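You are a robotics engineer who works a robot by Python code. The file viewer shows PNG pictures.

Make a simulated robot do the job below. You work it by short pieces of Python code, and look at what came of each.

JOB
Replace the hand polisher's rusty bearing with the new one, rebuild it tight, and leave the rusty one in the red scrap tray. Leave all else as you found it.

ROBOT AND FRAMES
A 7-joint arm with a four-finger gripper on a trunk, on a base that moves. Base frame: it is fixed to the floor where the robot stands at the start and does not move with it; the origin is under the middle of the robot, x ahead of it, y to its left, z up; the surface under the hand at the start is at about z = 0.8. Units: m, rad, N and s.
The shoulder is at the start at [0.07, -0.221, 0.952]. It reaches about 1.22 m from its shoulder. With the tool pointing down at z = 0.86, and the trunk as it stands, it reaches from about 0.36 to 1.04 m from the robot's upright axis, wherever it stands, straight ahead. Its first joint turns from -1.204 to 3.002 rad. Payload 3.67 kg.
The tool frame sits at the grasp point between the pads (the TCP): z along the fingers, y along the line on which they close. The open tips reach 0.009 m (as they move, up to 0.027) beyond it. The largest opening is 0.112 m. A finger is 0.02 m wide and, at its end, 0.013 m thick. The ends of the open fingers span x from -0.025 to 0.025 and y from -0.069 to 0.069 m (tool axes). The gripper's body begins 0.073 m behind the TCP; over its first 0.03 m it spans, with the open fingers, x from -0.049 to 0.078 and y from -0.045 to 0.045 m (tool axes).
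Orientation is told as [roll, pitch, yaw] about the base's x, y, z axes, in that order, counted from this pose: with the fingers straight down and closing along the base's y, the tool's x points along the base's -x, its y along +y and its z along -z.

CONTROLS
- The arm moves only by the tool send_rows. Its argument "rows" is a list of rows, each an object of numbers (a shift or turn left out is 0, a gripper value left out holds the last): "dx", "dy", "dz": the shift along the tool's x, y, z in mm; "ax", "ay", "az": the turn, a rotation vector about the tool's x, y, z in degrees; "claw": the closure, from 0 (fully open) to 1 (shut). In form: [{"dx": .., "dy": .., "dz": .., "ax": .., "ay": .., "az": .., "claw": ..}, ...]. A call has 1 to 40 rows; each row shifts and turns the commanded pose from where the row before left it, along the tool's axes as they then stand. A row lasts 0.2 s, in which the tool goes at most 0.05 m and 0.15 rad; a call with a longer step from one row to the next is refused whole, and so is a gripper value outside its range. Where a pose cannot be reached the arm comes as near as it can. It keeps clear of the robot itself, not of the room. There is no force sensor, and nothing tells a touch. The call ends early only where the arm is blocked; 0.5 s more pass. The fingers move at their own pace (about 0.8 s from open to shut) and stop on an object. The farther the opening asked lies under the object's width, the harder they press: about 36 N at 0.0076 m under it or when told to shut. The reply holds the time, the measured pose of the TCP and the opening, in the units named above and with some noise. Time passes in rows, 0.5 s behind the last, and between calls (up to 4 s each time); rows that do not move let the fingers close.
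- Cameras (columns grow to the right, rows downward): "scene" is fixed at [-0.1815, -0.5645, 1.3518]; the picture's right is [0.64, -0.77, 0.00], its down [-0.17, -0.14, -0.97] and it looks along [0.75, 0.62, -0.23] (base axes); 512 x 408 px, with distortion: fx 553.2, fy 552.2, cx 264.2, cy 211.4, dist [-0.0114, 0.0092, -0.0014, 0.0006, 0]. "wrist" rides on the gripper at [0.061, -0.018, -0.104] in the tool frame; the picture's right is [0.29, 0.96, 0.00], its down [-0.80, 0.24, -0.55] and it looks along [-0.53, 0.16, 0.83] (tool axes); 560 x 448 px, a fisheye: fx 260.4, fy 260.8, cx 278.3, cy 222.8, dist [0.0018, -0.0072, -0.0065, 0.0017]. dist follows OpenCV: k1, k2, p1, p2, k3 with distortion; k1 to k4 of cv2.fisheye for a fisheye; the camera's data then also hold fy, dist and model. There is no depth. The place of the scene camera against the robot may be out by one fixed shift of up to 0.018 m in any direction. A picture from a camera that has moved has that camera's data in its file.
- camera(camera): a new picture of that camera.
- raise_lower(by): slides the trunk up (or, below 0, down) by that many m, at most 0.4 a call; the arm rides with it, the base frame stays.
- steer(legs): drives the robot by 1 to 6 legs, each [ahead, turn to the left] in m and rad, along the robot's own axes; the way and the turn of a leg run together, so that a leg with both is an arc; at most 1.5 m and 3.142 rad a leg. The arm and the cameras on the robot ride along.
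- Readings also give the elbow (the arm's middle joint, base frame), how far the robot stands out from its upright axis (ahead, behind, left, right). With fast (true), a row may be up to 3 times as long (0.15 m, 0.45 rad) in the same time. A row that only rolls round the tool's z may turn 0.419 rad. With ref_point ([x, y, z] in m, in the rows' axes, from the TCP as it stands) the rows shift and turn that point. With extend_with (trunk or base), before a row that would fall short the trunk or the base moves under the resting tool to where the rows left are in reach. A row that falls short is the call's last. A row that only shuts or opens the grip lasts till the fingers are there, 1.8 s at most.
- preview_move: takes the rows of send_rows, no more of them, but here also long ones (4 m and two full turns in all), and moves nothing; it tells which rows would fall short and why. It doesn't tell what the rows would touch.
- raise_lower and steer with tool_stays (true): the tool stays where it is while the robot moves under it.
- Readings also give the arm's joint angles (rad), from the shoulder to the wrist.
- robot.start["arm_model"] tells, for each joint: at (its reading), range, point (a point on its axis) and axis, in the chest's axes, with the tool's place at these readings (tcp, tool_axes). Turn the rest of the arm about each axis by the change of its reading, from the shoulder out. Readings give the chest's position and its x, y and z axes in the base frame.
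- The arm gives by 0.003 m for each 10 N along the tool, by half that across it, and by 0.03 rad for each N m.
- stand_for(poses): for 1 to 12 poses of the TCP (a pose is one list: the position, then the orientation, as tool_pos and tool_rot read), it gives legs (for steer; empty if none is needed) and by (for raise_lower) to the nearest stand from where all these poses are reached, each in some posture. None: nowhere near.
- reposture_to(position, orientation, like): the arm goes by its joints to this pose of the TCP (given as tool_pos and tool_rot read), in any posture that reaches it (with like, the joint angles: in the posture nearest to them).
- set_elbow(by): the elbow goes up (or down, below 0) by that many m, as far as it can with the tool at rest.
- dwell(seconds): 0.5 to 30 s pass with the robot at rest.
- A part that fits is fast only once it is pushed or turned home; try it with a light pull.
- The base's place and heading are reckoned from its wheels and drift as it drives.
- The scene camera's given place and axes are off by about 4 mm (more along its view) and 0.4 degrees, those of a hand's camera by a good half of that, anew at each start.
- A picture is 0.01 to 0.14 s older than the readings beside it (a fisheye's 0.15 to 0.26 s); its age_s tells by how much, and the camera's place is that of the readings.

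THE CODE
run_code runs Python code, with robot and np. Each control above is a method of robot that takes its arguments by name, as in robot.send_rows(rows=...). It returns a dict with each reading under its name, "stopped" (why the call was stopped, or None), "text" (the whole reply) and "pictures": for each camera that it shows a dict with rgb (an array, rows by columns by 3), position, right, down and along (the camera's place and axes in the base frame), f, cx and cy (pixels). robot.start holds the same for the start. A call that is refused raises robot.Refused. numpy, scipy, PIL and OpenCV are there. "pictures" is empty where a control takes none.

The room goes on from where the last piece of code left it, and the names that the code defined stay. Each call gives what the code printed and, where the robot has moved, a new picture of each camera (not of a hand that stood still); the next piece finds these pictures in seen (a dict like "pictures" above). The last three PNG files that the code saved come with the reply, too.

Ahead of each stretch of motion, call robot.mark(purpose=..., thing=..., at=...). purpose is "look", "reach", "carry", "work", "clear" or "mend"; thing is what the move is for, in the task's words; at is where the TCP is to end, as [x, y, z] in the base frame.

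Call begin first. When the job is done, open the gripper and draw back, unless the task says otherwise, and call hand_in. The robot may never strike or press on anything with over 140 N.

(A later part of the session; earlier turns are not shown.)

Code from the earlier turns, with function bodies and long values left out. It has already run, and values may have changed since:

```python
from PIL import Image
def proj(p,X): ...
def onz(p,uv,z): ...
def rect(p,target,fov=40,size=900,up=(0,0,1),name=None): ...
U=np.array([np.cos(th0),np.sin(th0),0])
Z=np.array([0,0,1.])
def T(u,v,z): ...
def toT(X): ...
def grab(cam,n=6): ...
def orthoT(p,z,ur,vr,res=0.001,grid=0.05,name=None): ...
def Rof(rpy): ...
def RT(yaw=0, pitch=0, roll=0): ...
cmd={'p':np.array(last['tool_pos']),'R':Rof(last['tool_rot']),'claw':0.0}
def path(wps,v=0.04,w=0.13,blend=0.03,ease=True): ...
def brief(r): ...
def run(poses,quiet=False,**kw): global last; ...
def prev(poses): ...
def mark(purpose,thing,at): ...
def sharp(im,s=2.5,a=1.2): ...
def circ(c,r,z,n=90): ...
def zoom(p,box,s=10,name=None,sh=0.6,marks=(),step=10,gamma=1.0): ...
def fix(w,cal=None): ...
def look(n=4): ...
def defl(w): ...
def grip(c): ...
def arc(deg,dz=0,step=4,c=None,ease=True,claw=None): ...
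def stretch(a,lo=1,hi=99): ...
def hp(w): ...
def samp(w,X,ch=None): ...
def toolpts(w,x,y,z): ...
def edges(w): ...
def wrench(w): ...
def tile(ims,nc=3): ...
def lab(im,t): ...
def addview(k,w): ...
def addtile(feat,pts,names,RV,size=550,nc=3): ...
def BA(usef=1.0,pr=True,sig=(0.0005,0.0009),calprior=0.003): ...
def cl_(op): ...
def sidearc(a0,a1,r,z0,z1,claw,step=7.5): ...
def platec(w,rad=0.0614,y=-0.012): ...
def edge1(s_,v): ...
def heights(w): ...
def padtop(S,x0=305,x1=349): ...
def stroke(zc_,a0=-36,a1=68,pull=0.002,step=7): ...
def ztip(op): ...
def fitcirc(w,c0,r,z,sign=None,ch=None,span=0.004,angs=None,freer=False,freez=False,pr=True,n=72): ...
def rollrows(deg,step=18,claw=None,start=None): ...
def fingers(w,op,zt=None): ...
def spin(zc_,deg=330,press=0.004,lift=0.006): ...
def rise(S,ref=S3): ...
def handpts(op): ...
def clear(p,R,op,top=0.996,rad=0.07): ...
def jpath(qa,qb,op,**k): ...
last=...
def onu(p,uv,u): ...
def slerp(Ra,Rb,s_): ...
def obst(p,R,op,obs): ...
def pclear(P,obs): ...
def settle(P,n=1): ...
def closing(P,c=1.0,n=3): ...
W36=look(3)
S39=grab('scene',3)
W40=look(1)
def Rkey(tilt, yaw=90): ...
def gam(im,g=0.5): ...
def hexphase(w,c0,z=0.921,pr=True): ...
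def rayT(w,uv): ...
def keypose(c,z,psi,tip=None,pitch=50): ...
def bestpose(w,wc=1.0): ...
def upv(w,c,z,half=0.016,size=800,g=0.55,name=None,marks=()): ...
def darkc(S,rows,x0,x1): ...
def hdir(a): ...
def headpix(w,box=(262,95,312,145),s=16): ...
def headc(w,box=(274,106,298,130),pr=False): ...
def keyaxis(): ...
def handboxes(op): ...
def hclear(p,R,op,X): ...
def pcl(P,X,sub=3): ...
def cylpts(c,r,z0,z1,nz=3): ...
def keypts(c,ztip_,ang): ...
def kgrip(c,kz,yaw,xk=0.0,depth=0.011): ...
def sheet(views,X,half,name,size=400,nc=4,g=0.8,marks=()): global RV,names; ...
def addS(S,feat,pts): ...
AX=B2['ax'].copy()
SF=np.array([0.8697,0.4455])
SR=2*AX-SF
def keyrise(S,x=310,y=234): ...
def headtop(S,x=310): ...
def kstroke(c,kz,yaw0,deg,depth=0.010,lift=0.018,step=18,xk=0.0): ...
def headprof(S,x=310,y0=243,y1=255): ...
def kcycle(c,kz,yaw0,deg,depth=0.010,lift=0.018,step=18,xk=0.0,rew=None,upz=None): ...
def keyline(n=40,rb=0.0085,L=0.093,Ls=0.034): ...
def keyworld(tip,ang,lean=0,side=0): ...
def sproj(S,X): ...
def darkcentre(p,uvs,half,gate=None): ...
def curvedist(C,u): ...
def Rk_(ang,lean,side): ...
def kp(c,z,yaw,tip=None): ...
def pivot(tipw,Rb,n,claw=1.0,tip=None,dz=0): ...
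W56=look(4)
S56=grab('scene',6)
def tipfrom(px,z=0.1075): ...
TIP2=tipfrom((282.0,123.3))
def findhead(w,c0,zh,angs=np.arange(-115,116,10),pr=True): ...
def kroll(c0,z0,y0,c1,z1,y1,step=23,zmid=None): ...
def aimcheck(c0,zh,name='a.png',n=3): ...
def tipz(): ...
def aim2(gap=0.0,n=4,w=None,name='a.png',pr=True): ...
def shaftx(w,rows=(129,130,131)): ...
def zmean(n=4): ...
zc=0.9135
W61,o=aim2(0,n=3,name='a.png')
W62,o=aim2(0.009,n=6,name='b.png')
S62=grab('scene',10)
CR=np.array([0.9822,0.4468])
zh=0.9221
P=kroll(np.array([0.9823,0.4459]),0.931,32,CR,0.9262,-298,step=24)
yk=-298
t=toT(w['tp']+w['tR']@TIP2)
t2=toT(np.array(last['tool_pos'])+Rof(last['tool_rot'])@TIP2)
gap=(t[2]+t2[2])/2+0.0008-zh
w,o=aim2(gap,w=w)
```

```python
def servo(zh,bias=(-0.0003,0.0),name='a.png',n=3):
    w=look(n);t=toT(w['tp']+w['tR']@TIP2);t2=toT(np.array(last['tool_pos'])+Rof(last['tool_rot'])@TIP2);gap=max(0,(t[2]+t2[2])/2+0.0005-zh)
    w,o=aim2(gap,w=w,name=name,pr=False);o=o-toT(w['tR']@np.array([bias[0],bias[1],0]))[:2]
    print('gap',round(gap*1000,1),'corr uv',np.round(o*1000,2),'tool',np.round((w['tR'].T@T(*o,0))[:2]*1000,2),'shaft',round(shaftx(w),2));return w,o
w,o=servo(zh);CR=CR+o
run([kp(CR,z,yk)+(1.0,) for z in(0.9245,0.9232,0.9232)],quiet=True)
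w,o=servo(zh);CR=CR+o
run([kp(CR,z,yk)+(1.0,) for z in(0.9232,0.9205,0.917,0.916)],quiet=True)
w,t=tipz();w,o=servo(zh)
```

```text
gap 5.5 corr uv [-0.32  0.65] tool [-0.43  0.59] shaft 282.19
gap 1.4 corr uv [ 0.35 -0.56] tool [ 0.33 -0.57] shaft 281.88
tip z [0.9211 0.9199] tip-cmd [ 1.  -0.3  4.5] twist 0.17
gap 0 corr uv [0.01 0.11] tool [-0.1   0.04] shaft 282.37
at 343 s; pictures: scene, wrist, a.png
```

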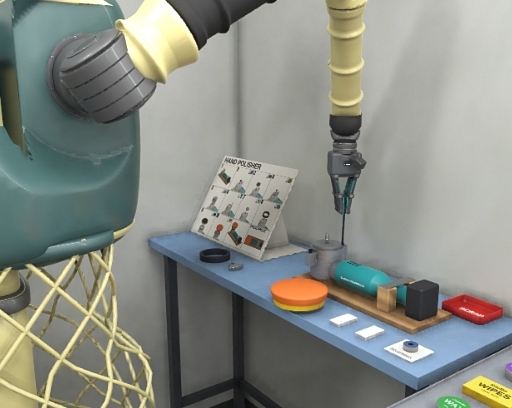

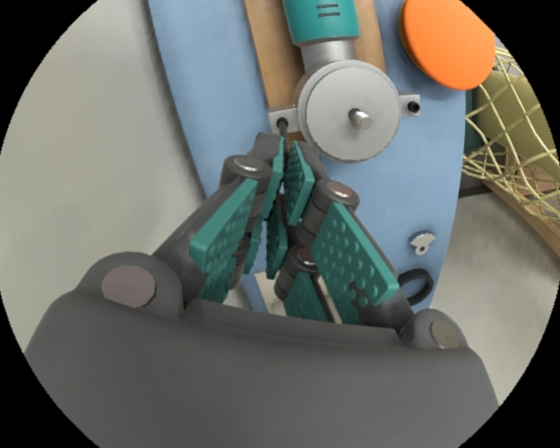

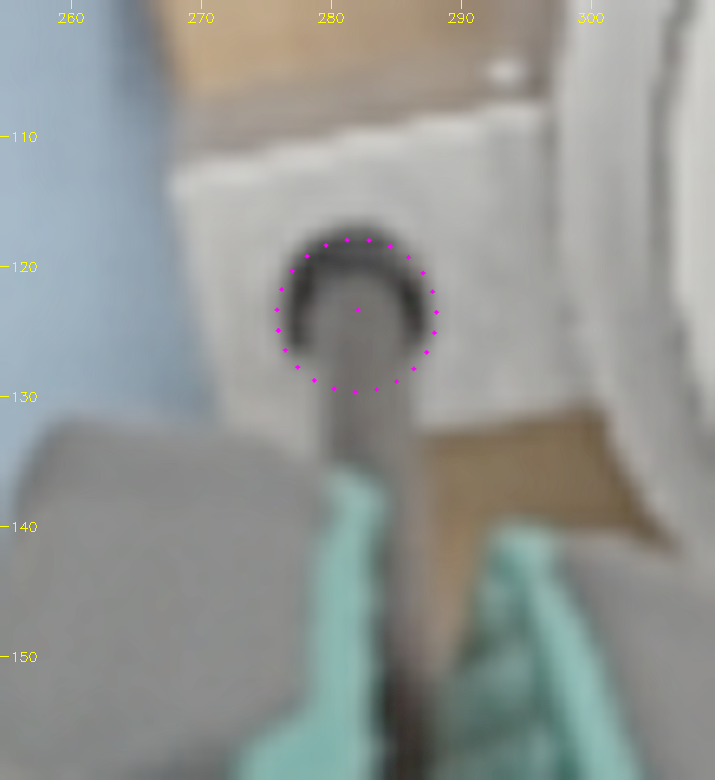

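```python
def headrow(S_,rear=True):
    g=S_['rgb'].astype(float).mean(2)
    print(g[237:247,339:346].round().astype(int) if rear else g[244:254,307:314].round().astype(int))
C1=np.array([0.9826,0.4466])
P=kroll(CR,0.9145,yk,C1,0.9145,-220,step=13);run(P,quiet=True,fast=True);w,t=tipz();w,o=servo(1,name=None)
P=kroll(C1,0.9145,-220,C1,0.915,-90,step=18);run(P,quiet=True,fast=True);w,t=tipz();w,o=servo(1,name=None)
P=kroll(C1,0.915,-90,C1,0.9155,44,step=18);yk=44;run(P,quiet=True,fast=True);w,t=tipz();w,o=servo(1)
run([kp(C1,z,yk)+(1.0,) for z in(0.921,0.927,0.932,0.932)],quiet=True)
S63=grab('scene',10);brief(last);headrow(S63)
Image.fromarray(np.hstack([zoom(s_,(330,228,354,252),18,None,sh=0.3) for s_ in(S39,S62,S63)])).save('s.png')
```

```text
tip z [0.922  0.9207] tip-cmd [ 0.9 -0.1  6.8] twist -0.05
gap 0 corr uv [-1.73  0.85] tool [-1.87  0.47] shaft 282.09
tip z [0.9222 0.9206] tip-cmd [1.5 0.4 6.4] twist -0.14
gap 0 corr uv [-1.42 -1.56] tool [-1.57 -1.42] shaft 280.2
tip z [0.922  0.9221] tip-cmd [ 0.  -0.3  6.6] twist -0.31
gap 0 corr uv [0.61 1.13] tool [-1.22  0.4 ] shaft 282.47
t 349.9 stop None T [0.9935 0.4548 1.0392] ypr [43.8 -0.3  0.3] err mm [-0.9 -0.6 -0.3] deg [ 0.   0.4 -0.2] open 0.0052 q [1.864, 0.585, 0.99, 1.78, 1.751, 1.124, -2.824] trunk [-0.8, 0.04]
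[[134 139 118  28  82 142 142]
 [135 140 114  29  85 144 142]
 [136 140 133  86 121 142 140]
 [136 140 144 144 143 142 140]
 [127 142 124 126 136 140 140]
 [108 107  47  41  66 127 141]
 [108 112  61  15  44 126 142]
 [106 110  69  26  36 103 124]
 [104 103  93  75  74  86  96]
 [ 98  93  85  84  93 102 108]]
at 350 s; pictures: scene, wrist, a.png, s.png
```

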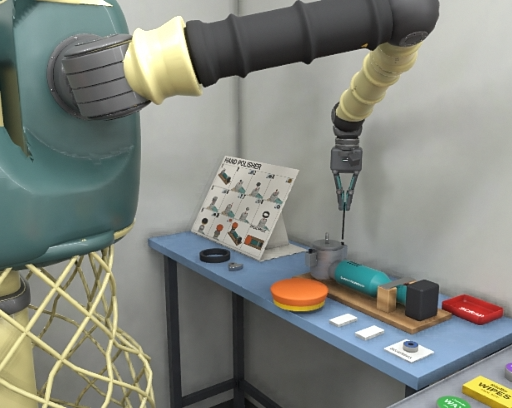

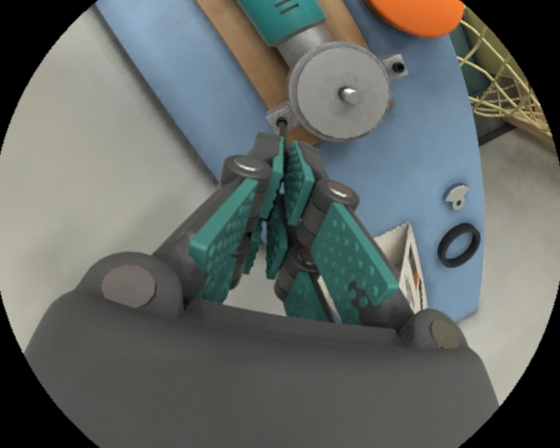

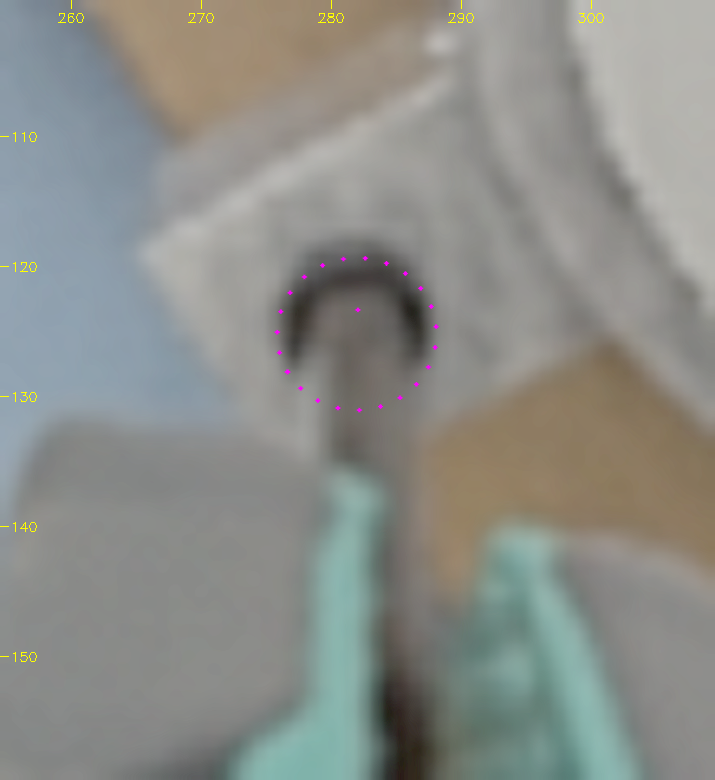

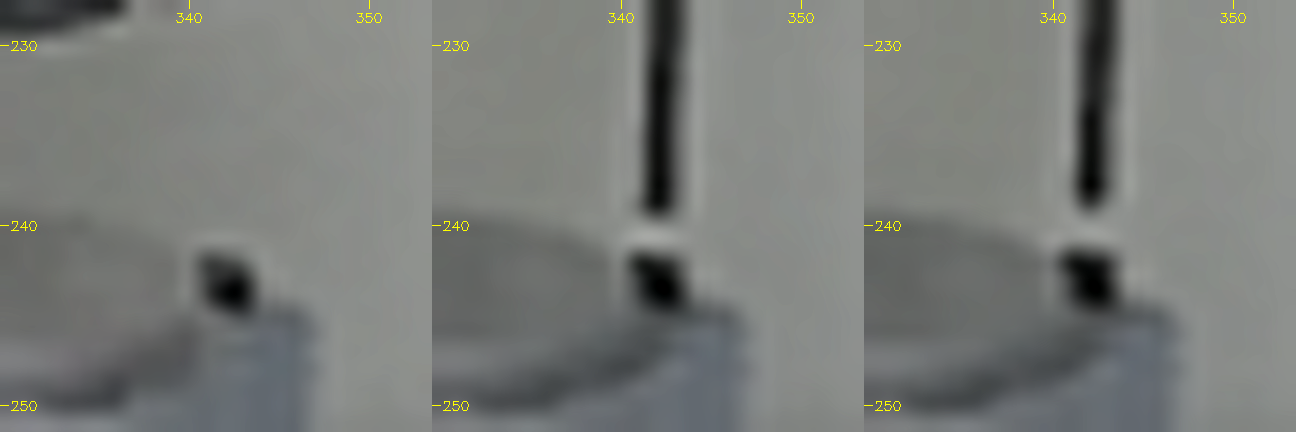

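```python
w=look(6)
Image.fromarray(np.hstack([zoom(q,(268,108,296,142),20,gamma=0.55,sh=0.3,step=5) for q in(W62,w)])).save('a.png')
for q in (W56,W62,w): print(q['rgb'][113:128,281:284].mean((1,2)).round().astype(int),shaftx(q))
def rearrise(S_):
    g=S_['rgb'].astype(float).mean(2)[:,341:344].mean(1);bg=g[235:240].max()
    i=244
    while g[i]<0.93*bg and i>236: i-=1
    return sum(np.clip((bg-g[j])/(bg-48),0,1) for j in range(i+1,244))*2.72
print([round(rearrise(s_),2) for s_ in(S39,S56,S62,S63)],CR)
```

```text
[127 121  98  58  40  21  10  20  48  67  70  69  68  67  66] 281.9593424252488
[109 104  83  48  34  25  13  25  47  57  58  58  57  56  55] 281.88617793166566
[102 100  95  77  50  47  35  19  25  43  55  55  54  53  53] 282.3236996232852
[np.float64(3.91), np.float64(3.79), np.float64(3.99), np.float64(5.3)] [0.9822 0.4469]
at 350 s; pictures: a.png
```

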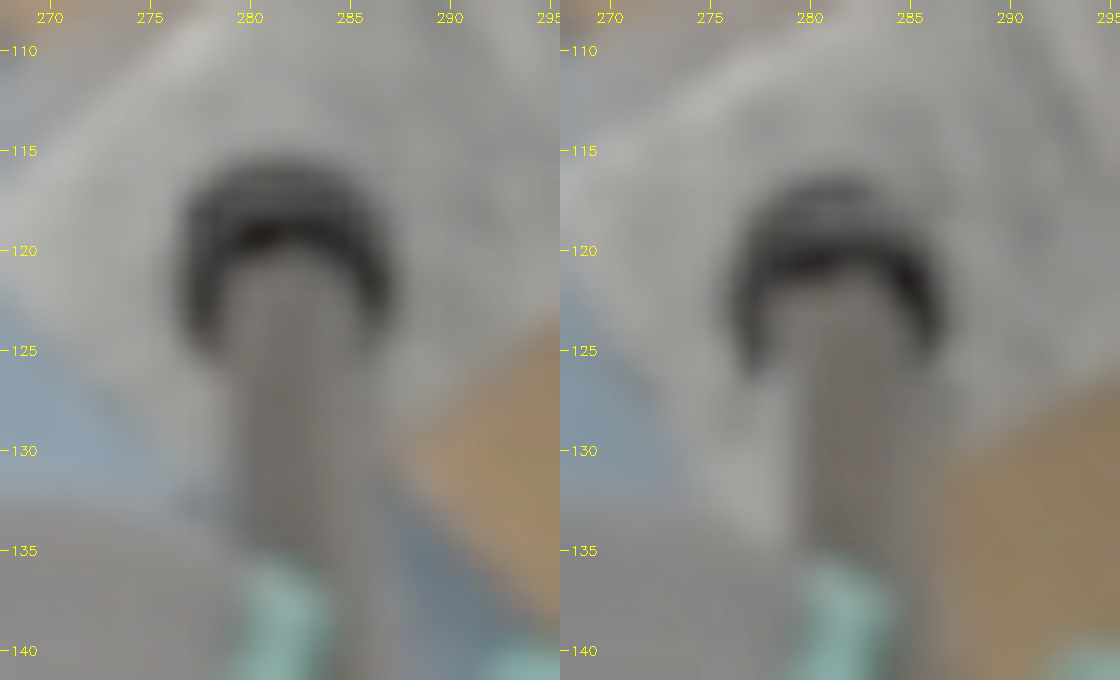

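```python
TIP2=tipfrom((282.4,124.4));print(TIP2)
def rearrise(S_):
    G=S_['rgb'].astype(float).mean(2);g=G[:,341:344].mean(1);bg=G[236:242,346:348].mean()
    i=243
    while g[i]<0.97*bg and not(g[i]>g[i-1]+4 and g[i]>0.7*bg) and i>236: i-=1
    return round(float(sum(np.clip((bg-g[j])/(bg-50),0,1) for j in range(i,244))*2.72-3.85),2)
print([rearrise(s_) for s_ in(S39,S56,S62,S63)])
def tipnow(): return toT(cmd['p']+cmd['R']@TIP2)
def stroke(c0,c1,zh,y0,y1,press=0.0065,step=20,hover=0.0095,check=True):
    """wind back above the head, aim, seat the key, turn, lift"""
    global yk
    t=tipnow();P=kroll(t[:2],t[2],yk,c0,zh+hover-0.001,y0,step=24) if abs(y0-yk)>1 else [];yk=y0
    if P: run(settle(P,2),fast=True,quiet=True)
    w,o=servo(zh,name=None);c=c0+o
    P=[kp(c,zh+d,y0)+(1.0,) for d in(0.005,0.002,-0.001,-press)]
    dz=(y1-y0)/360*0.001;ym=y0+np.sign(y1-y0)*70
    K=kroll(c,zh-press,y0,c,zh-press+dz,y1,step=step)
    for i,(p,R,_) in enumerate(K):
        f=min(1,(i+1)/5);K[i]=(p+T(*((c1-c)*f),0),R,1.0)
    run(P+K,fast=True,quiet=True);yk=y1
    w,t=tipz();w,o2=servo(1)
    run([kp(c1,zh+dz+d,y1)+(1.0,) for d in(-0.001,0.005,hover,hover)],quiet=True)
    return c,t
zh=0.9231;CS=np.array([0.9822,0.4469])
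for k in range(2):
    mark('work','rear screw',kp(C1,zh-0.002,44)[0])
    CS,t=stroke(CS,C1,zh,-280,44);S_=grab('scene',8);r_=rearrise(S_);print('rise',r_,CS);headrow(S_);zh+=0.0009
brief(last)
```

```text
[0.0138 0.0025 0.1075]
[0.33, 0.03, 1.08, 1.87]
gap 9.3 corr uv [-1.09  1.47] tool [-1.26  1.32] shaft 282.08
tip z [0.9234 0.923 ] tip-cmd [1.2 0.1 5.7] twist -0.13
gap 0 corr uv [0.48 0.38] tool [-0.61 -0.06] shaft 282.98
rise 2.96 [0.9811 0.4484]
[[137 139 133  53  65 133 142]
 [137 138 140 119 119 139 142]
 [137 138 142 142 140 140 140]
 [138 141 142 144 142 140 140]
 [128 134  95  83 105 134 140]
 [109 105  33  20  53 124 141]
 [107 112  63  15  44 126 142]
 [107 109  68  24  41 105 123]
 [104 104  89  73  75  86  95]
 [ 98  93  85  84  94 103 108]]
gap 9.9 corr uv [ 0.84 -1.18] tool [ 1.03 -1.02] shaft 281.33
tip z [0.9223 0.9225] tip-cmd [-0.2 -0.3  4. ] twist 0.24
gap 0 corr uv [1.48 0.62] tool [-1.49 -0.59] shaft 281.97
rise 3.52 [0.982  0.4472]
[[136 138 134  67  56 125 142]
 [135 137 141 141 141 141 141]
 [136 136 139 141 139 138 139]
 [137 140 141 145 142 139 139]
 [127 132  73  72  82 127 140]
 [109 106  26  16  32 114 141]
 [107 113  63  16  29 116 142]
 [106 110  69  28  51 110 124]
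 [104 103  90  73  76  90  99]
 [ 98  93  86  87  96 103 108]]
t 368.9 stop None T [0.9956 0.4533 1.0437] ypr [44.1  0.1  0.3] err mm [ 1.3 -1.2  1.8] deg [0.2 0.2 0.1] open 0.0052 q [1.883, 0.583, 0.974, 1.784, 1.763, 1.112, -2.833] trunk [-0.8, 0.04]
at 369 s; pictures: scene, wrist, a.png
```

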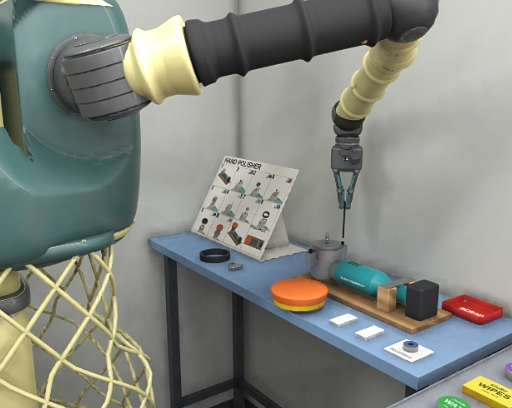

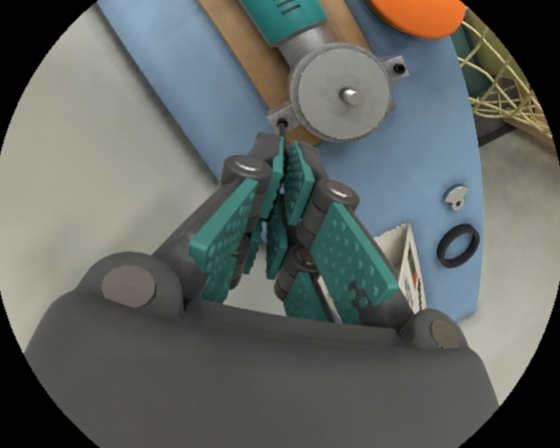

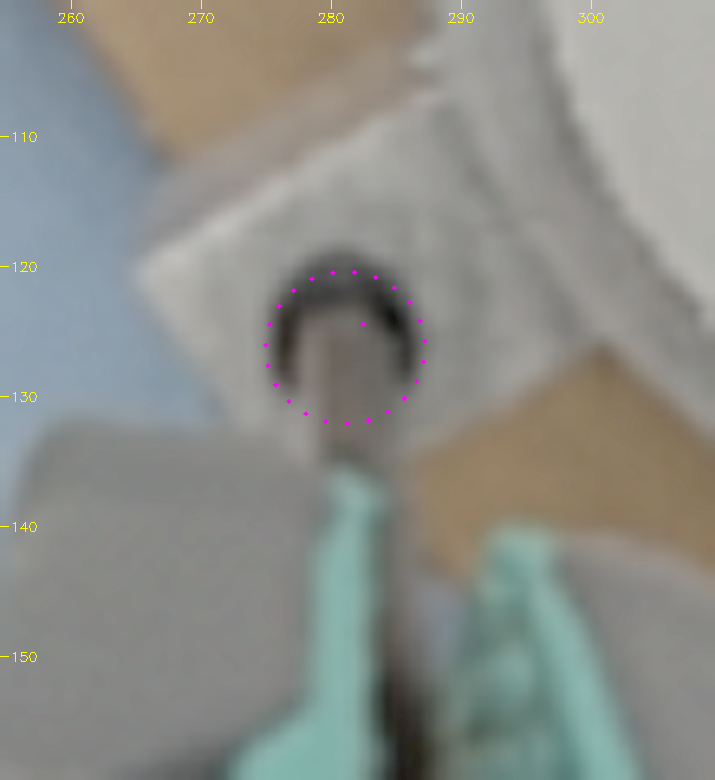

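```python
W64=look(8);S64=grab('scene',12)
def lugview(q,c,zhh,nm):
    q=dict(q)
    a=orthoT(q,0.915,(c[0]-0.016,c[0]+0.016),(c[1]-0.016,c[1]+0.016),res=0.00008,grid=0.005)
    return lab(gam(a,0.7),nm)
ims=[lugview(W62,SR,0,'W62 rear'),lugview(W61,SR,0,'W61'),lugview(W64,SR,0,'now rear'),lugview(fix(W36),SF,0,'front seated'),lugview(W62,SF,0,'front W62'),lugview(W64,SF,0,'front now')]
Image.fromarray(tile(ims,3)).save('a.png')
Image.fromarray(np.hstack([zoom(s_,(334,234,350,250),24,None,sh=0.0) for s_ in(S39,S63,S64)])).save('s.png')
headrow(S64);headrow(S39,False);headrow(S64,False)
print(W64['rgb'][113:130,281:284].mean((1,2)).round().astype(int),shaftx(W64))
```

```text
[[136 138 133  67  56 125 142]
 [136 136 141 141 141 141 140]
 [136 137 139 141 139 138 139]
 [136 140 141 145 142 140 139]
 [127 132  73  73  82 127 140]
 [108 106  27  16  31 114 141]
 [107 113  64  16  29 116 143]
 [107 110  70  28  51 110 124]
 [104 104  91  73  76  90  99]
 [ 98  93  86  87  96 103 108]]
[[ 94  93  95  97 101 100 105]
 [ 82  84  91 102 102  97  89]
 [ 94  83  84 100 102  96  83]
 [111 108 104  95  95  98  88]
 [115 117 113  97  88  86  96]
 [126 117 101  88  83  75  69]
 [137  92  40  41  46  59  63]
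 [102  63  22  28  26  51  66]
 [ 78  54  20  17  22  59  67]
 [114  93  66  63  74  95 103]]
[[ 96  97  98 102 101  99 100]
 [ 85  88  94 101 100  95  86]
 [ 94  86  88  97  99  91  80]
 [109 110 108  97  95  88  81]
 [115 122 111  94  88  91  94]
 [123  90  37  28  32  56  57]
 [138  93  34  25  22  38  52]
 [ 99  75  30  19  26  45  53]
 [ 72  65  37  22  35  58  62]
 [111  94  66  60  68  90 100]]
[110 108 105  94  75  49  43  29  14  19  39  54  57  53  54  55  55] 281.58753549353946
at 369 s; pictures: a.png, s.png
```

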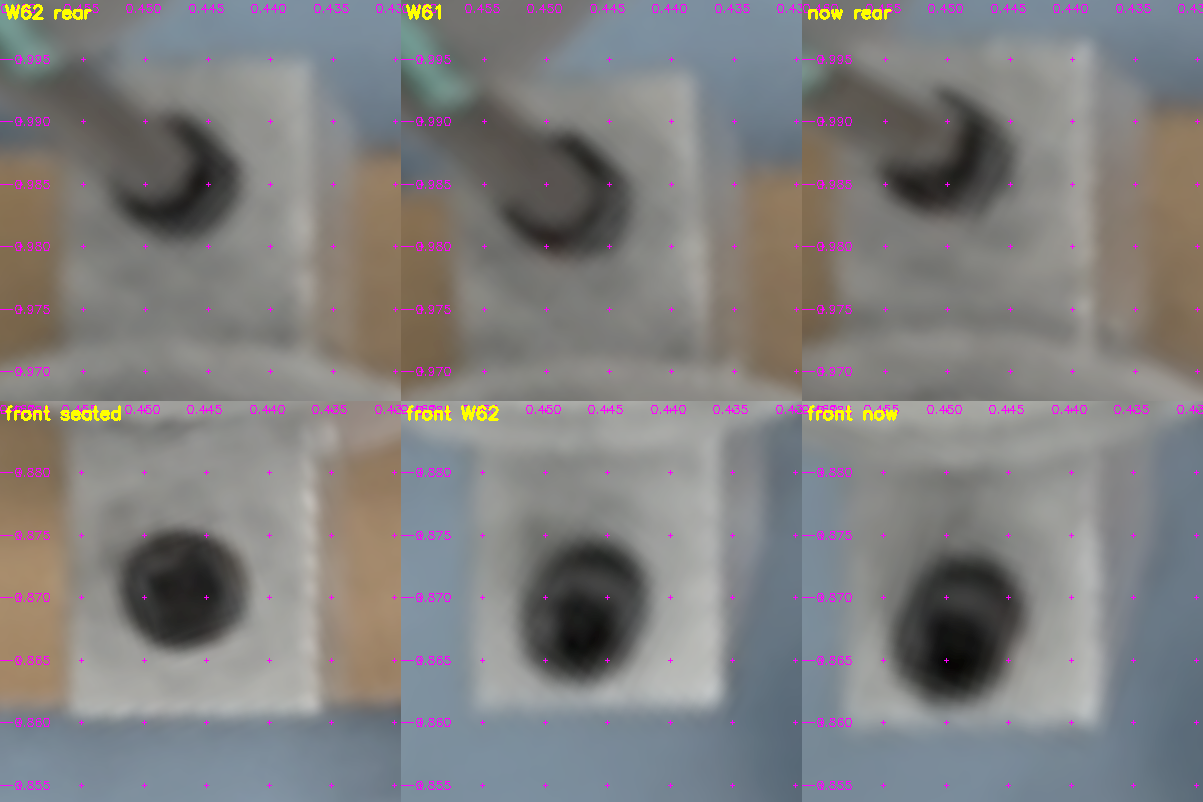

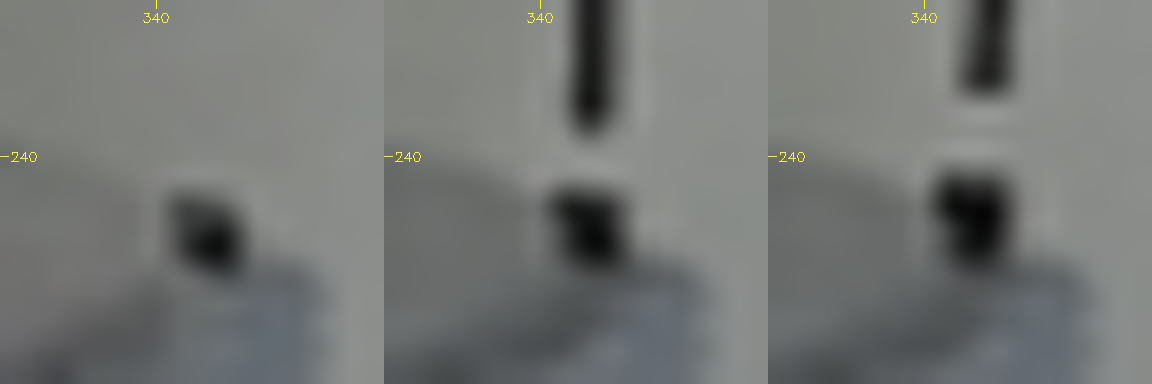

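```python
TIP2=tipfrom((281.9,125.6));print(TIP2)
def stroke(c0,c1,zh,y0,y1,press=0.0055,step=20,hover=0.0095,lift=True,dx=0.001,rew=True):
    """wind back above the head, aim, seat the key, turn, lift"""
    global yk
    t=tipnow();P=kroll(t[:2],t[2],yk,c0,zh+hover-0.001,y0,step=24) if abs(y0-yk)>1 else [];yk=y0
    if P: run(settle(P,2),fast=True,quiet=True)
    w,o=servo(zh,name=None);c=c0+o*0.75
    P=[kp(c,zh+d,y0)+(1.0,) for d in(0.005,0.002,-0.001,-press)]
    dz=(y1-y0)/360*0.001
    K=kroll(c,zh-press,y0,c,zh-press+dz,y1,step=step)
    for i,(p,R,_) in enumerate(K):
        f=min(1,(i+1)/5);K[i]=(p+T(*((c1-c)*f),0)-R[:,0]*dx*min(1,(i+1)/3,(len(K)-1-i)/2),R,1.0)
    run(P+K,fast=True,quiet=True);yk=y1
    w,t=tipz();w,o2=servo(1)
    if lift: run([kp(c1,zh+dz+d,y1)+(1.0,) for d in(-0.001,0.005,hover,hover)],quiet=True)
    return c,t
print(zh);CS=np.array([0.9816,0.4478])
mark('work','rear screw',kp(C1,zh-0.002,44)[0])
CS,t=stroke(CS,C1,zh,-280,44);S65=grab('scene',10);r_=rearrise(S65);print('rise',r_,CS);headrow(S65)
W65=look(6);print(W65['rgb'][113:130,281:284].mean((1,2)).round().astype(int),shaftx(W65))
Image.fromarray(np.hstack([zoom(s_,(334,234,350,250),24,None,sh=0.0) for s_ in(S63,S64,S65)])).save('s.png')
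```

```text
[0.0127 0.0024 0.1075]
0.9249
gap 10.7 corr uv [ 0.96 -0.17] tool [ 0.   -0.98] shaft 280.91
tip z [0.9237 0.9232] tip-cmd [ 0.6 -0.5  3.1] twist 0.16
gap 0 corr uv [0.4  0.44] tool [-0.6   0.03] shaft 282.96
rise 3.4 [0.9823 0.4477]
[[135 137 139 128  96 125 142]
 [136 138 139 141 140 139 141]
 [136 138 139 140 139 137 139]
 [138 140 142 144 141 140 139]
 [128 122  72  73  95 132 140]
 [109 101  26  17  50 123 141]
 [107 113  63  16  44 125 142]
 [107 110  70  36  57 110 121]
 [104 102  93  78  79  91  93]
 [ 95  91  89  89  97 103 106]]
[107 104 102  92  66  52  39  21  10  17  30  42  50  53  53  54  54] 280.87523311514974
at 379 s; pictures: scene, wrist, a.png, s.png
```

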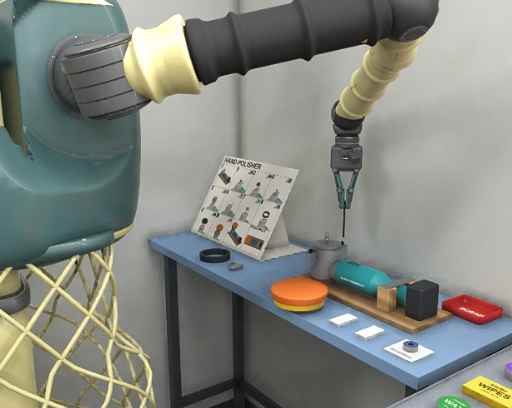

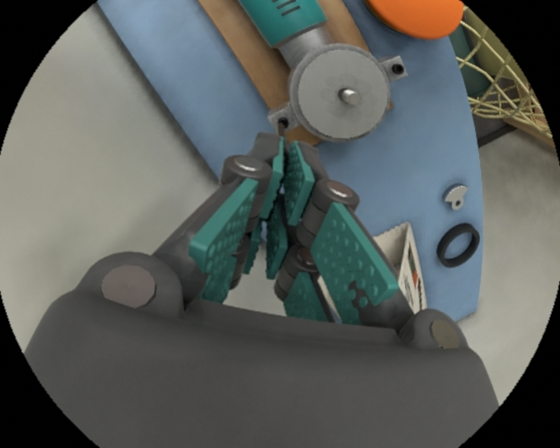

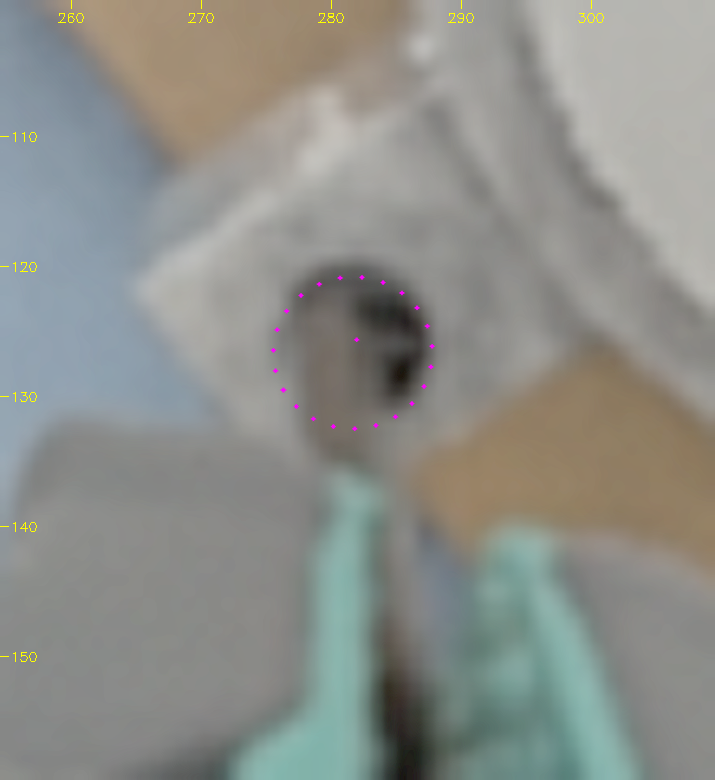

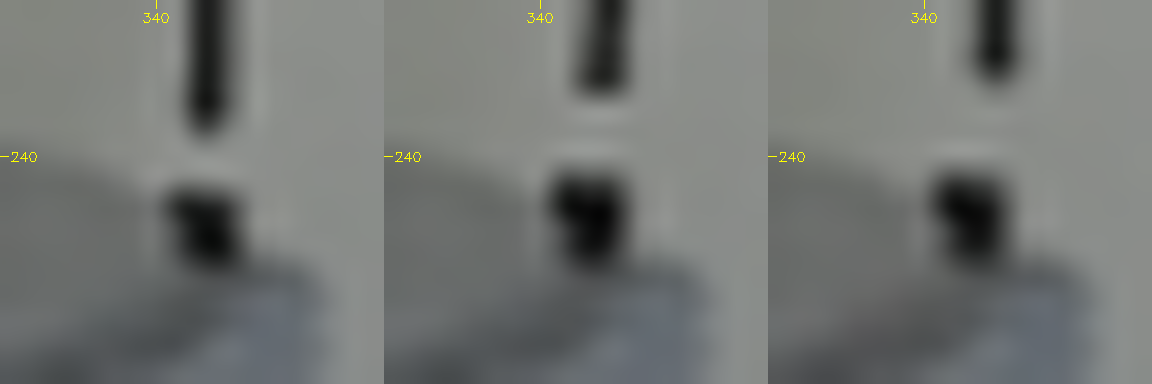

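```python
ims=[]
for nm,X in (('W36',T(*AX,0.937)),('W37',T(*AX,0.937)),('W40',T(0.79,0.694,0.83)),('W65',T(0.79,0.694,0.83)),('W28',T(*AX,0.937)),('W25',T(*AX,0.937))):
    q=fix(globals()[nm]) if nm!='W65' else W65
    d=np.linalg.norm(X-q['position']);r_=rect(q,X,np.degrees(2*np.arctan(0.04/d)),400,up=(Z if abs((X-q['position'])[2]/d)<0.8 else U))
    ims.append(lab(gam(sharp(r_['rgb'],4,0.7),0.8),nm))
Image.fromarray(tile(ims,3)).save('a.png')
u=sproj(S65,T(0.79,0.694,0.83));print(u,sproj(S65,T(0.79,0.694,0.821)));x,y=int(u[0]),int(u[1])
zoom(S65,(x-45,y-25,x+35,y+20),12,'s.png',gamma=0.8)
```

```text
[232.2516 264.1172] [232.2889 267.0552]
at 379 s; pictures: a.png, s.png
```

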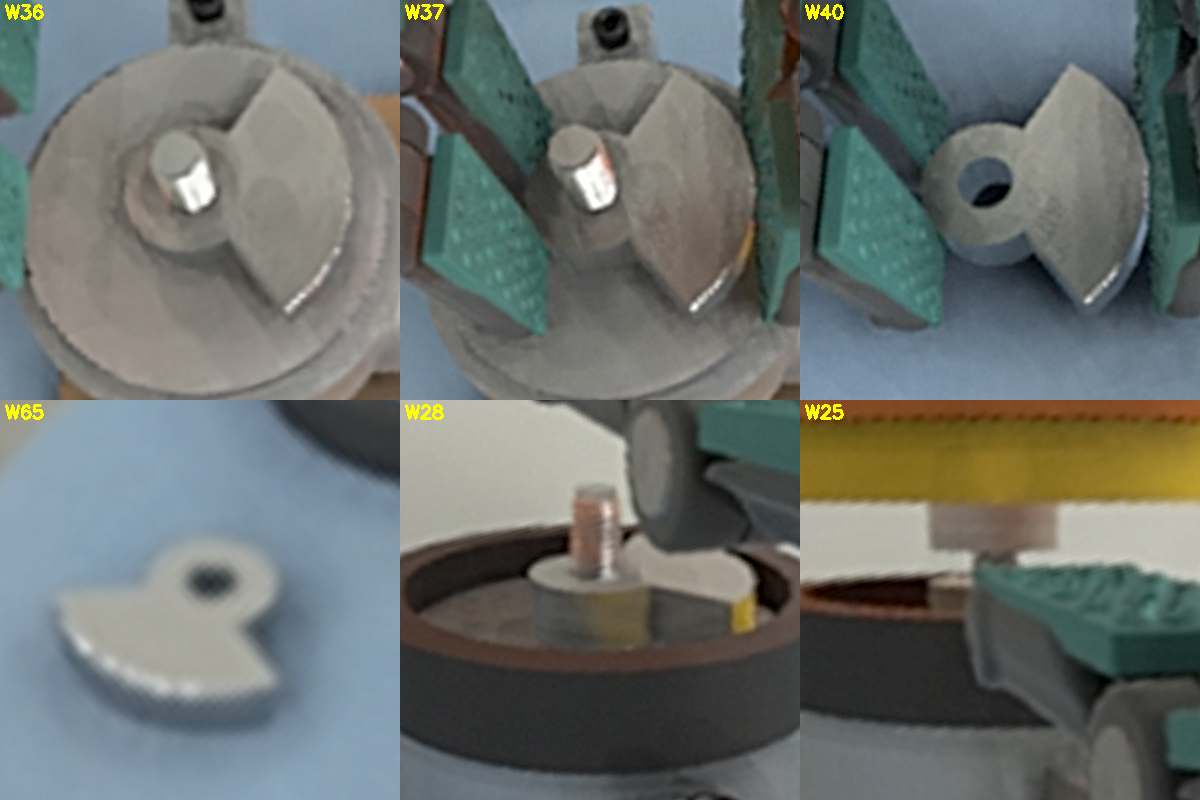

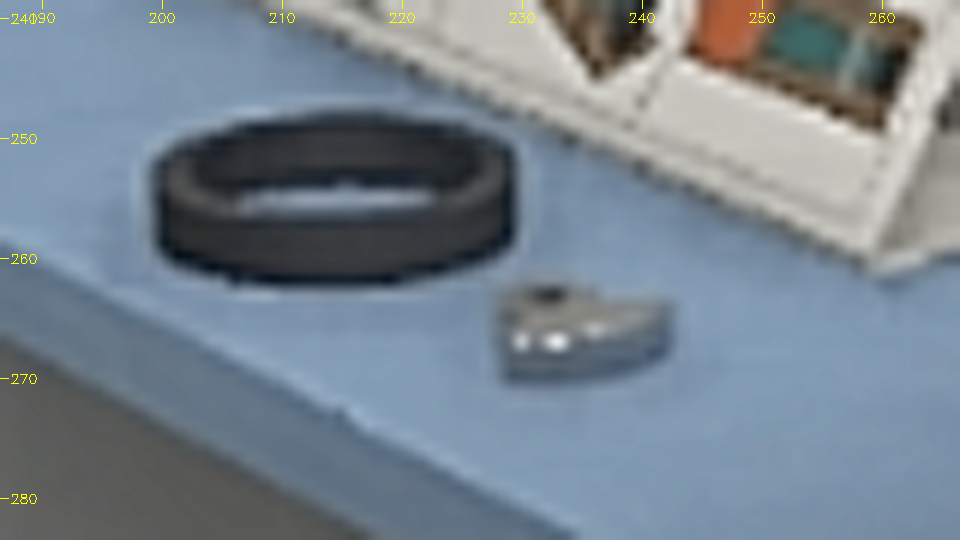

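```python
b1=fitcirc(fix(W40),(0.791,0.6955),0.0052,0.8335,span=0.002);b2=fitcirc(W65,(0.79,0.6945),0.0052,0.8335,span=0.003,sign=1)
BO=np.array([0.7905,0.6948])
def kpose(c,z,yaw,pitch):
    R=RT(yaw,pitch);return T(c[0],c[1],z)-R@TIP2,R
p1,R1=kpose((0.972,0.462),0.952,46,0);p2,R2=kpose((0.815,0.66),0.905,58,-6);p3,R3=kpose(BO,0.8435,60,-8)
P=path([(p1,R1,1.0,0.02),(p2,R2),(p3,R3,1.0,0.025)],v=0.045)
CARD=np.array([T(0.878+0.11*f,v_,0.821+0.27*f) for f in np.linspace(0,1,12) for v_ in np.linspace(0.69,1.0,16)])
print(pcl(P,CARD));r=prev(P)
if 'every row' in r['text']:
    mark('carry','hex key, parked in the counterweight bore',kpose(BO,0.822,60,-16)[0])
    run(settle(P,2))
    W66=look(4);t=toT(W66['tp']+W66['tR']@TIP2);print(t)
    b=fitcirc(W66,BO,0.013,0.8335,span=0.004,angs=np.arange(10,171,8))
    zoom(W66,(245,80,325,160),10,'a.png',marks=list(proj(W66,circ(b['c'],0.0052,0.8335,16)))+[proj(W66,T(t[0],t[1],0.8335))],gamma=0.8)
```

```text
centre [0.7925 0.6962] r 0.0052 z 0.8335 mad 0.31 69
centre [0.7914 0.6961] r 0.0052 z 0.8335 mad 0.58 72
[166, 154, 124, 103, 90, 76, 63, 64, 75, 77, 76, 76]
every row is in reach
t 381.4 stop None T [0.8044 0.7174 0.9512] ypr [60.4 -8.3  0.2] err mm [-1.9 -0.1  3. ] deg [-0.1  0.3  0.3] open 0.0052 q [1.751, 0.077, 1.012, 1.847, 1.712, 1.117, -2.536] trunk [-0.8, 0.04]
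[0.7879 0.6934 0.8462]
centre [0.7894 0.6942] r 0.013 z 0.8335 mad 0.52 21
at 381 s; pictures: scene, wrist, a.png
```

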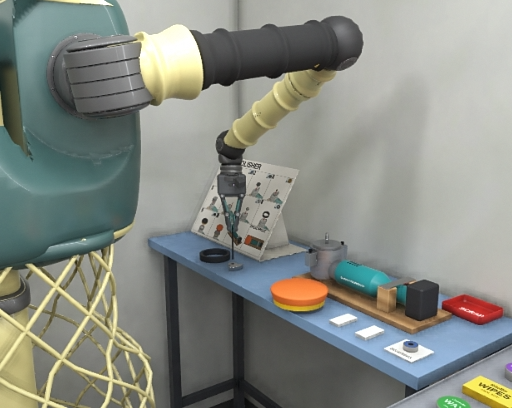

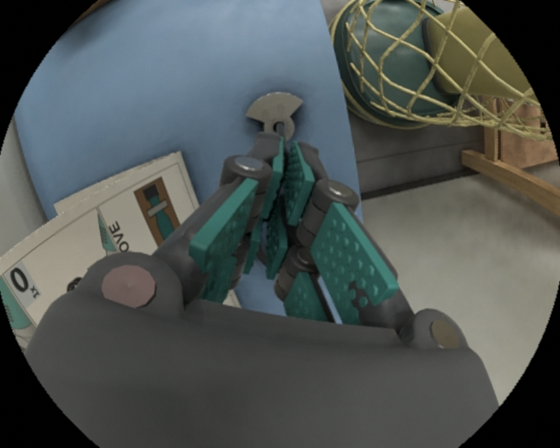

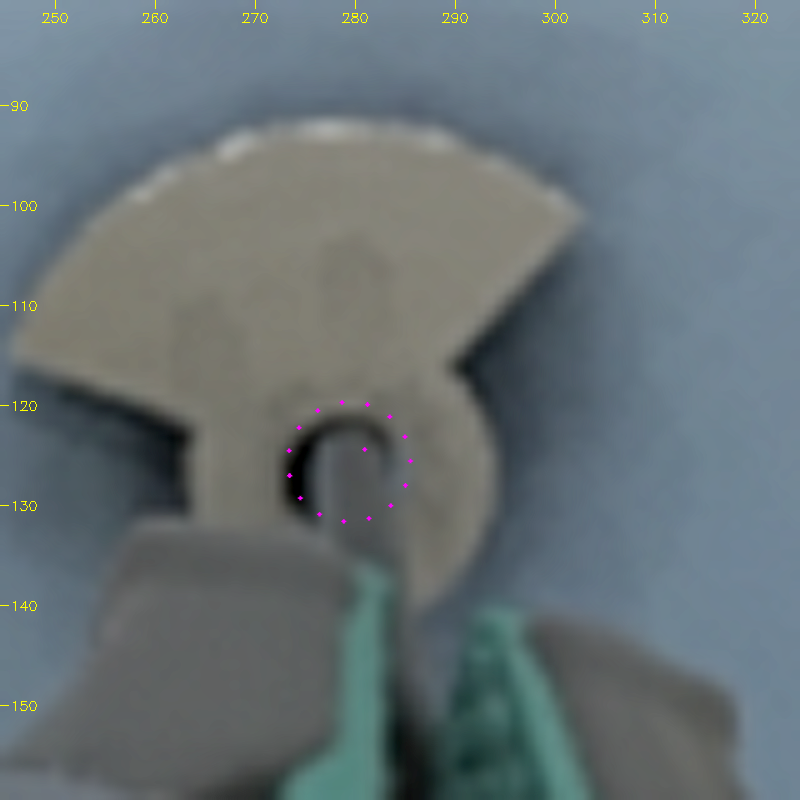

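```python
TIP2=tipfrom((279.7,125.7));print(TIP2)
bo=toT(onz(W66,(278.6,126.8),0.8335));t=toT(W66['tp']+W66['tR']@TIP2);e=t-tipnow();print(bo,t,e)
BOc=bo[:2]-e[:2]*0.8
def borepose(z,lean): # the key's axis passes through the bore's middle
    return kpose(BOc+hdir(60)*(z-0.8275)*np.tan(np.radians(lean)),z,60,-lean)
P=[borepose(0.839,8)+(1.0,),borepose(0.835,8)+(1.0,)]
run(settle(P,1));w=look(3);print(toT(w['tp']+w['tR']@TIP2))
zoom(w,(255,100,310,160),13,'a.png',gamma=0.8);
```

```text
[0.0122 0.0007 0.1075]
[0.7903 0.695  0.8335] [0.7896 0.6931 0.8462] [-0.0026 -0.0013  0.0027]
t 382.3 stop None T [0.8066 0.7189 0.9404] ypr [60.4 -8.3  0.2] err mm [-0.4 -1.1  0.6] deg [-0.1  0.3  0.3] open 0.0052 q [1.74, 0.072, 1.005, 1.834, 1.703, 1.112, -2.536] trunk [-0.8, 0.04]
[0.7934 0.695  0.8382]
at 382 s; pictures: scene, wrist, a.png
```

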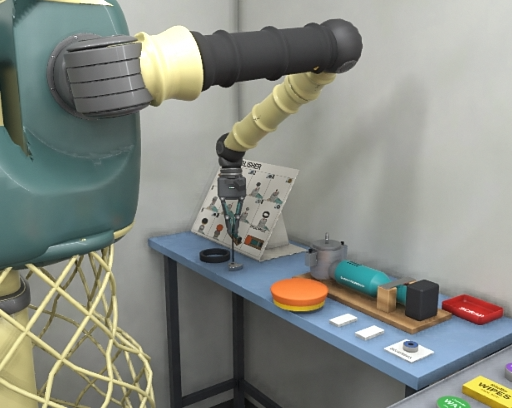

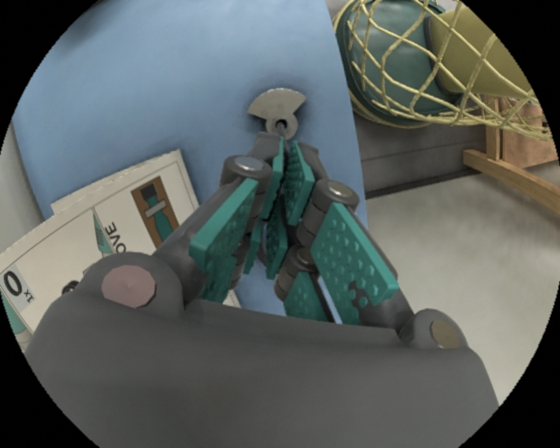

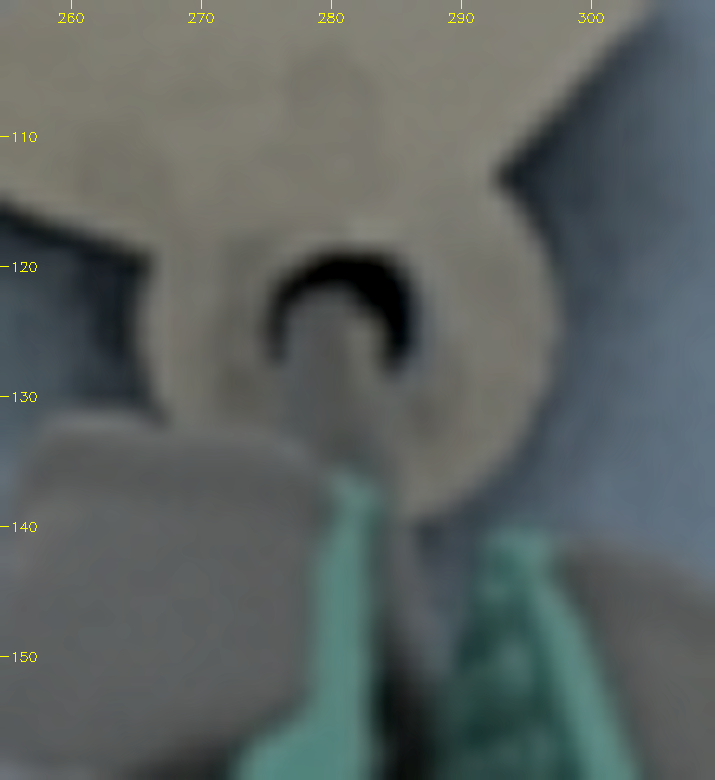

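```python
BOc=BOc+toT(cmd['R'][:,1])[:2]*0.0011
P=[borepose(0.832,8)+(1.0,),borepose(0.828,9)+(1.0,),borepose(0.824,11)+(1.0,),borepose(0.822,14)+(1.0,),borepose(0.8212,16.5)+(1.0,)]
run(settle(P,1));W67,t=tipz();W67=look(3);print(t);wrench(W67);S67=grab('scene',4)
zoom(W67,(245,85,325,160),9,'a.png',gamma=0.8);zoom(S67,(205,215,265,280),12,'s.png',gamma=0.8);
```

```text
t 383.9 stop None T [0.8114 0.7302 0.922 ] ypr [ 60.3 -16.5   0.2] err mm [-0.8 -1.   1.2] deg [0.1 0.1 0.3] open 0.0052 q [1.695, -0.007, 0.997, 1.705, 1.808, 1.229, -2.615] trunk [-0.8, 0.04]
tip z [0.8236 0.8224] tip-cmd [-0.6 -0.9  1.8] twist 0.32
[0.7899 0.6942 0.823 ]
tool-axes defl mm [ 1.45 -0.09 -2.11] [ 1.54  0.22 -0.77] deg [ 0.02 -0.   -0.39] [-0.08  0.   -0.3 ]
at 384 s; pictures: scene, wrist, a.png, s.png
```

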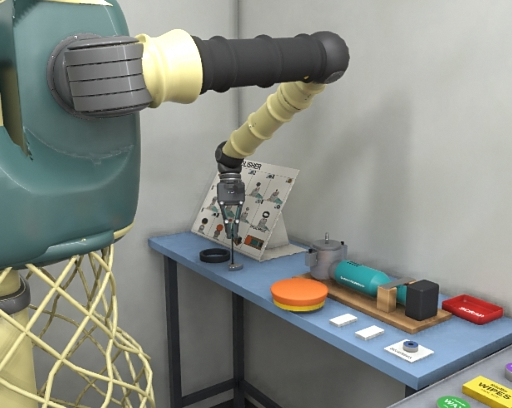

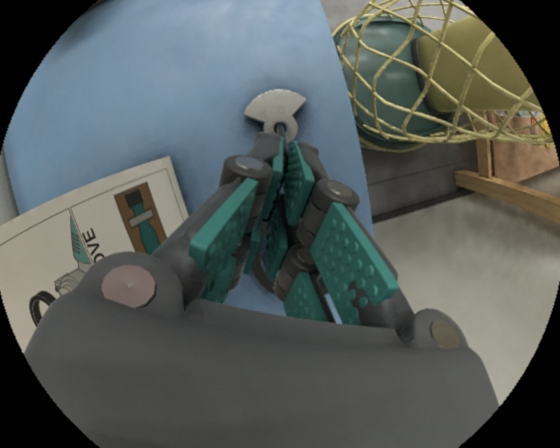

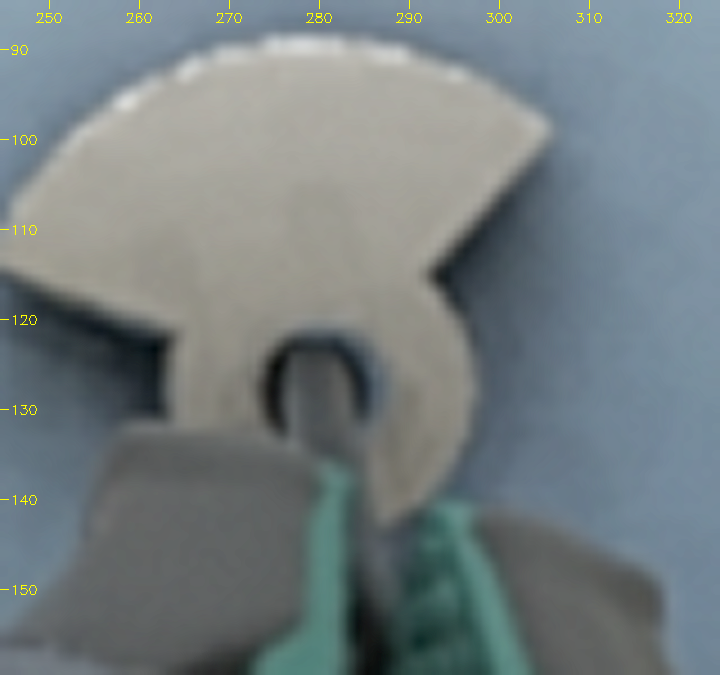

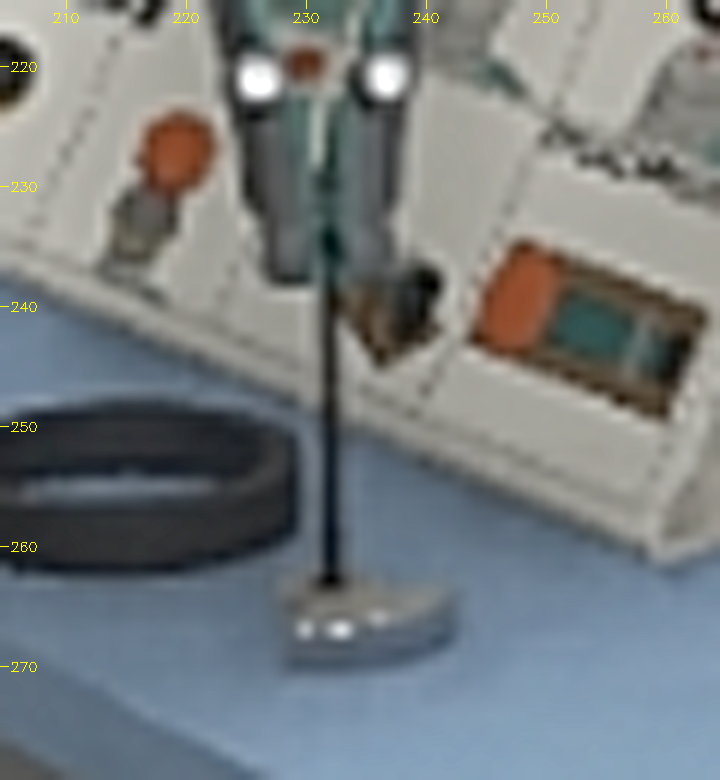

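```python
KPARK=(cmd['p'].copy(),cmd['R'].copy());mark('clear','hex key',cmd['p']-cmd['R'][:,2]*0.04)
c1_=cl_(0.018)
run([(cmd['p'],cmd['R'],c1_)]*4);W68=look(3);S68=grab('scene',4)
Image.fromarray(np.hstack([zoom(q,(235,100,335,300),5,gamma=0.7) for q in (W67,W68)])).save('a.png');zoom(S68,(205,215,265,280),12,'s.png',gamma=0.8);
```

```text
t 385.1 stop None T [0.8116 0.7307 0.9218] ypr [ 60.3 -16.5   0.2] err mm [-0.6 -0.5  1. ] deg [0.1 0.2 0.2] open 0.018 q [1.695, -0.007, 0.997, 1.705, 1.808, 1.229, -2.615] trunk [-0.8, 0.04]
at 385 s; pictures: scene, wrist, a.png, s.png
```

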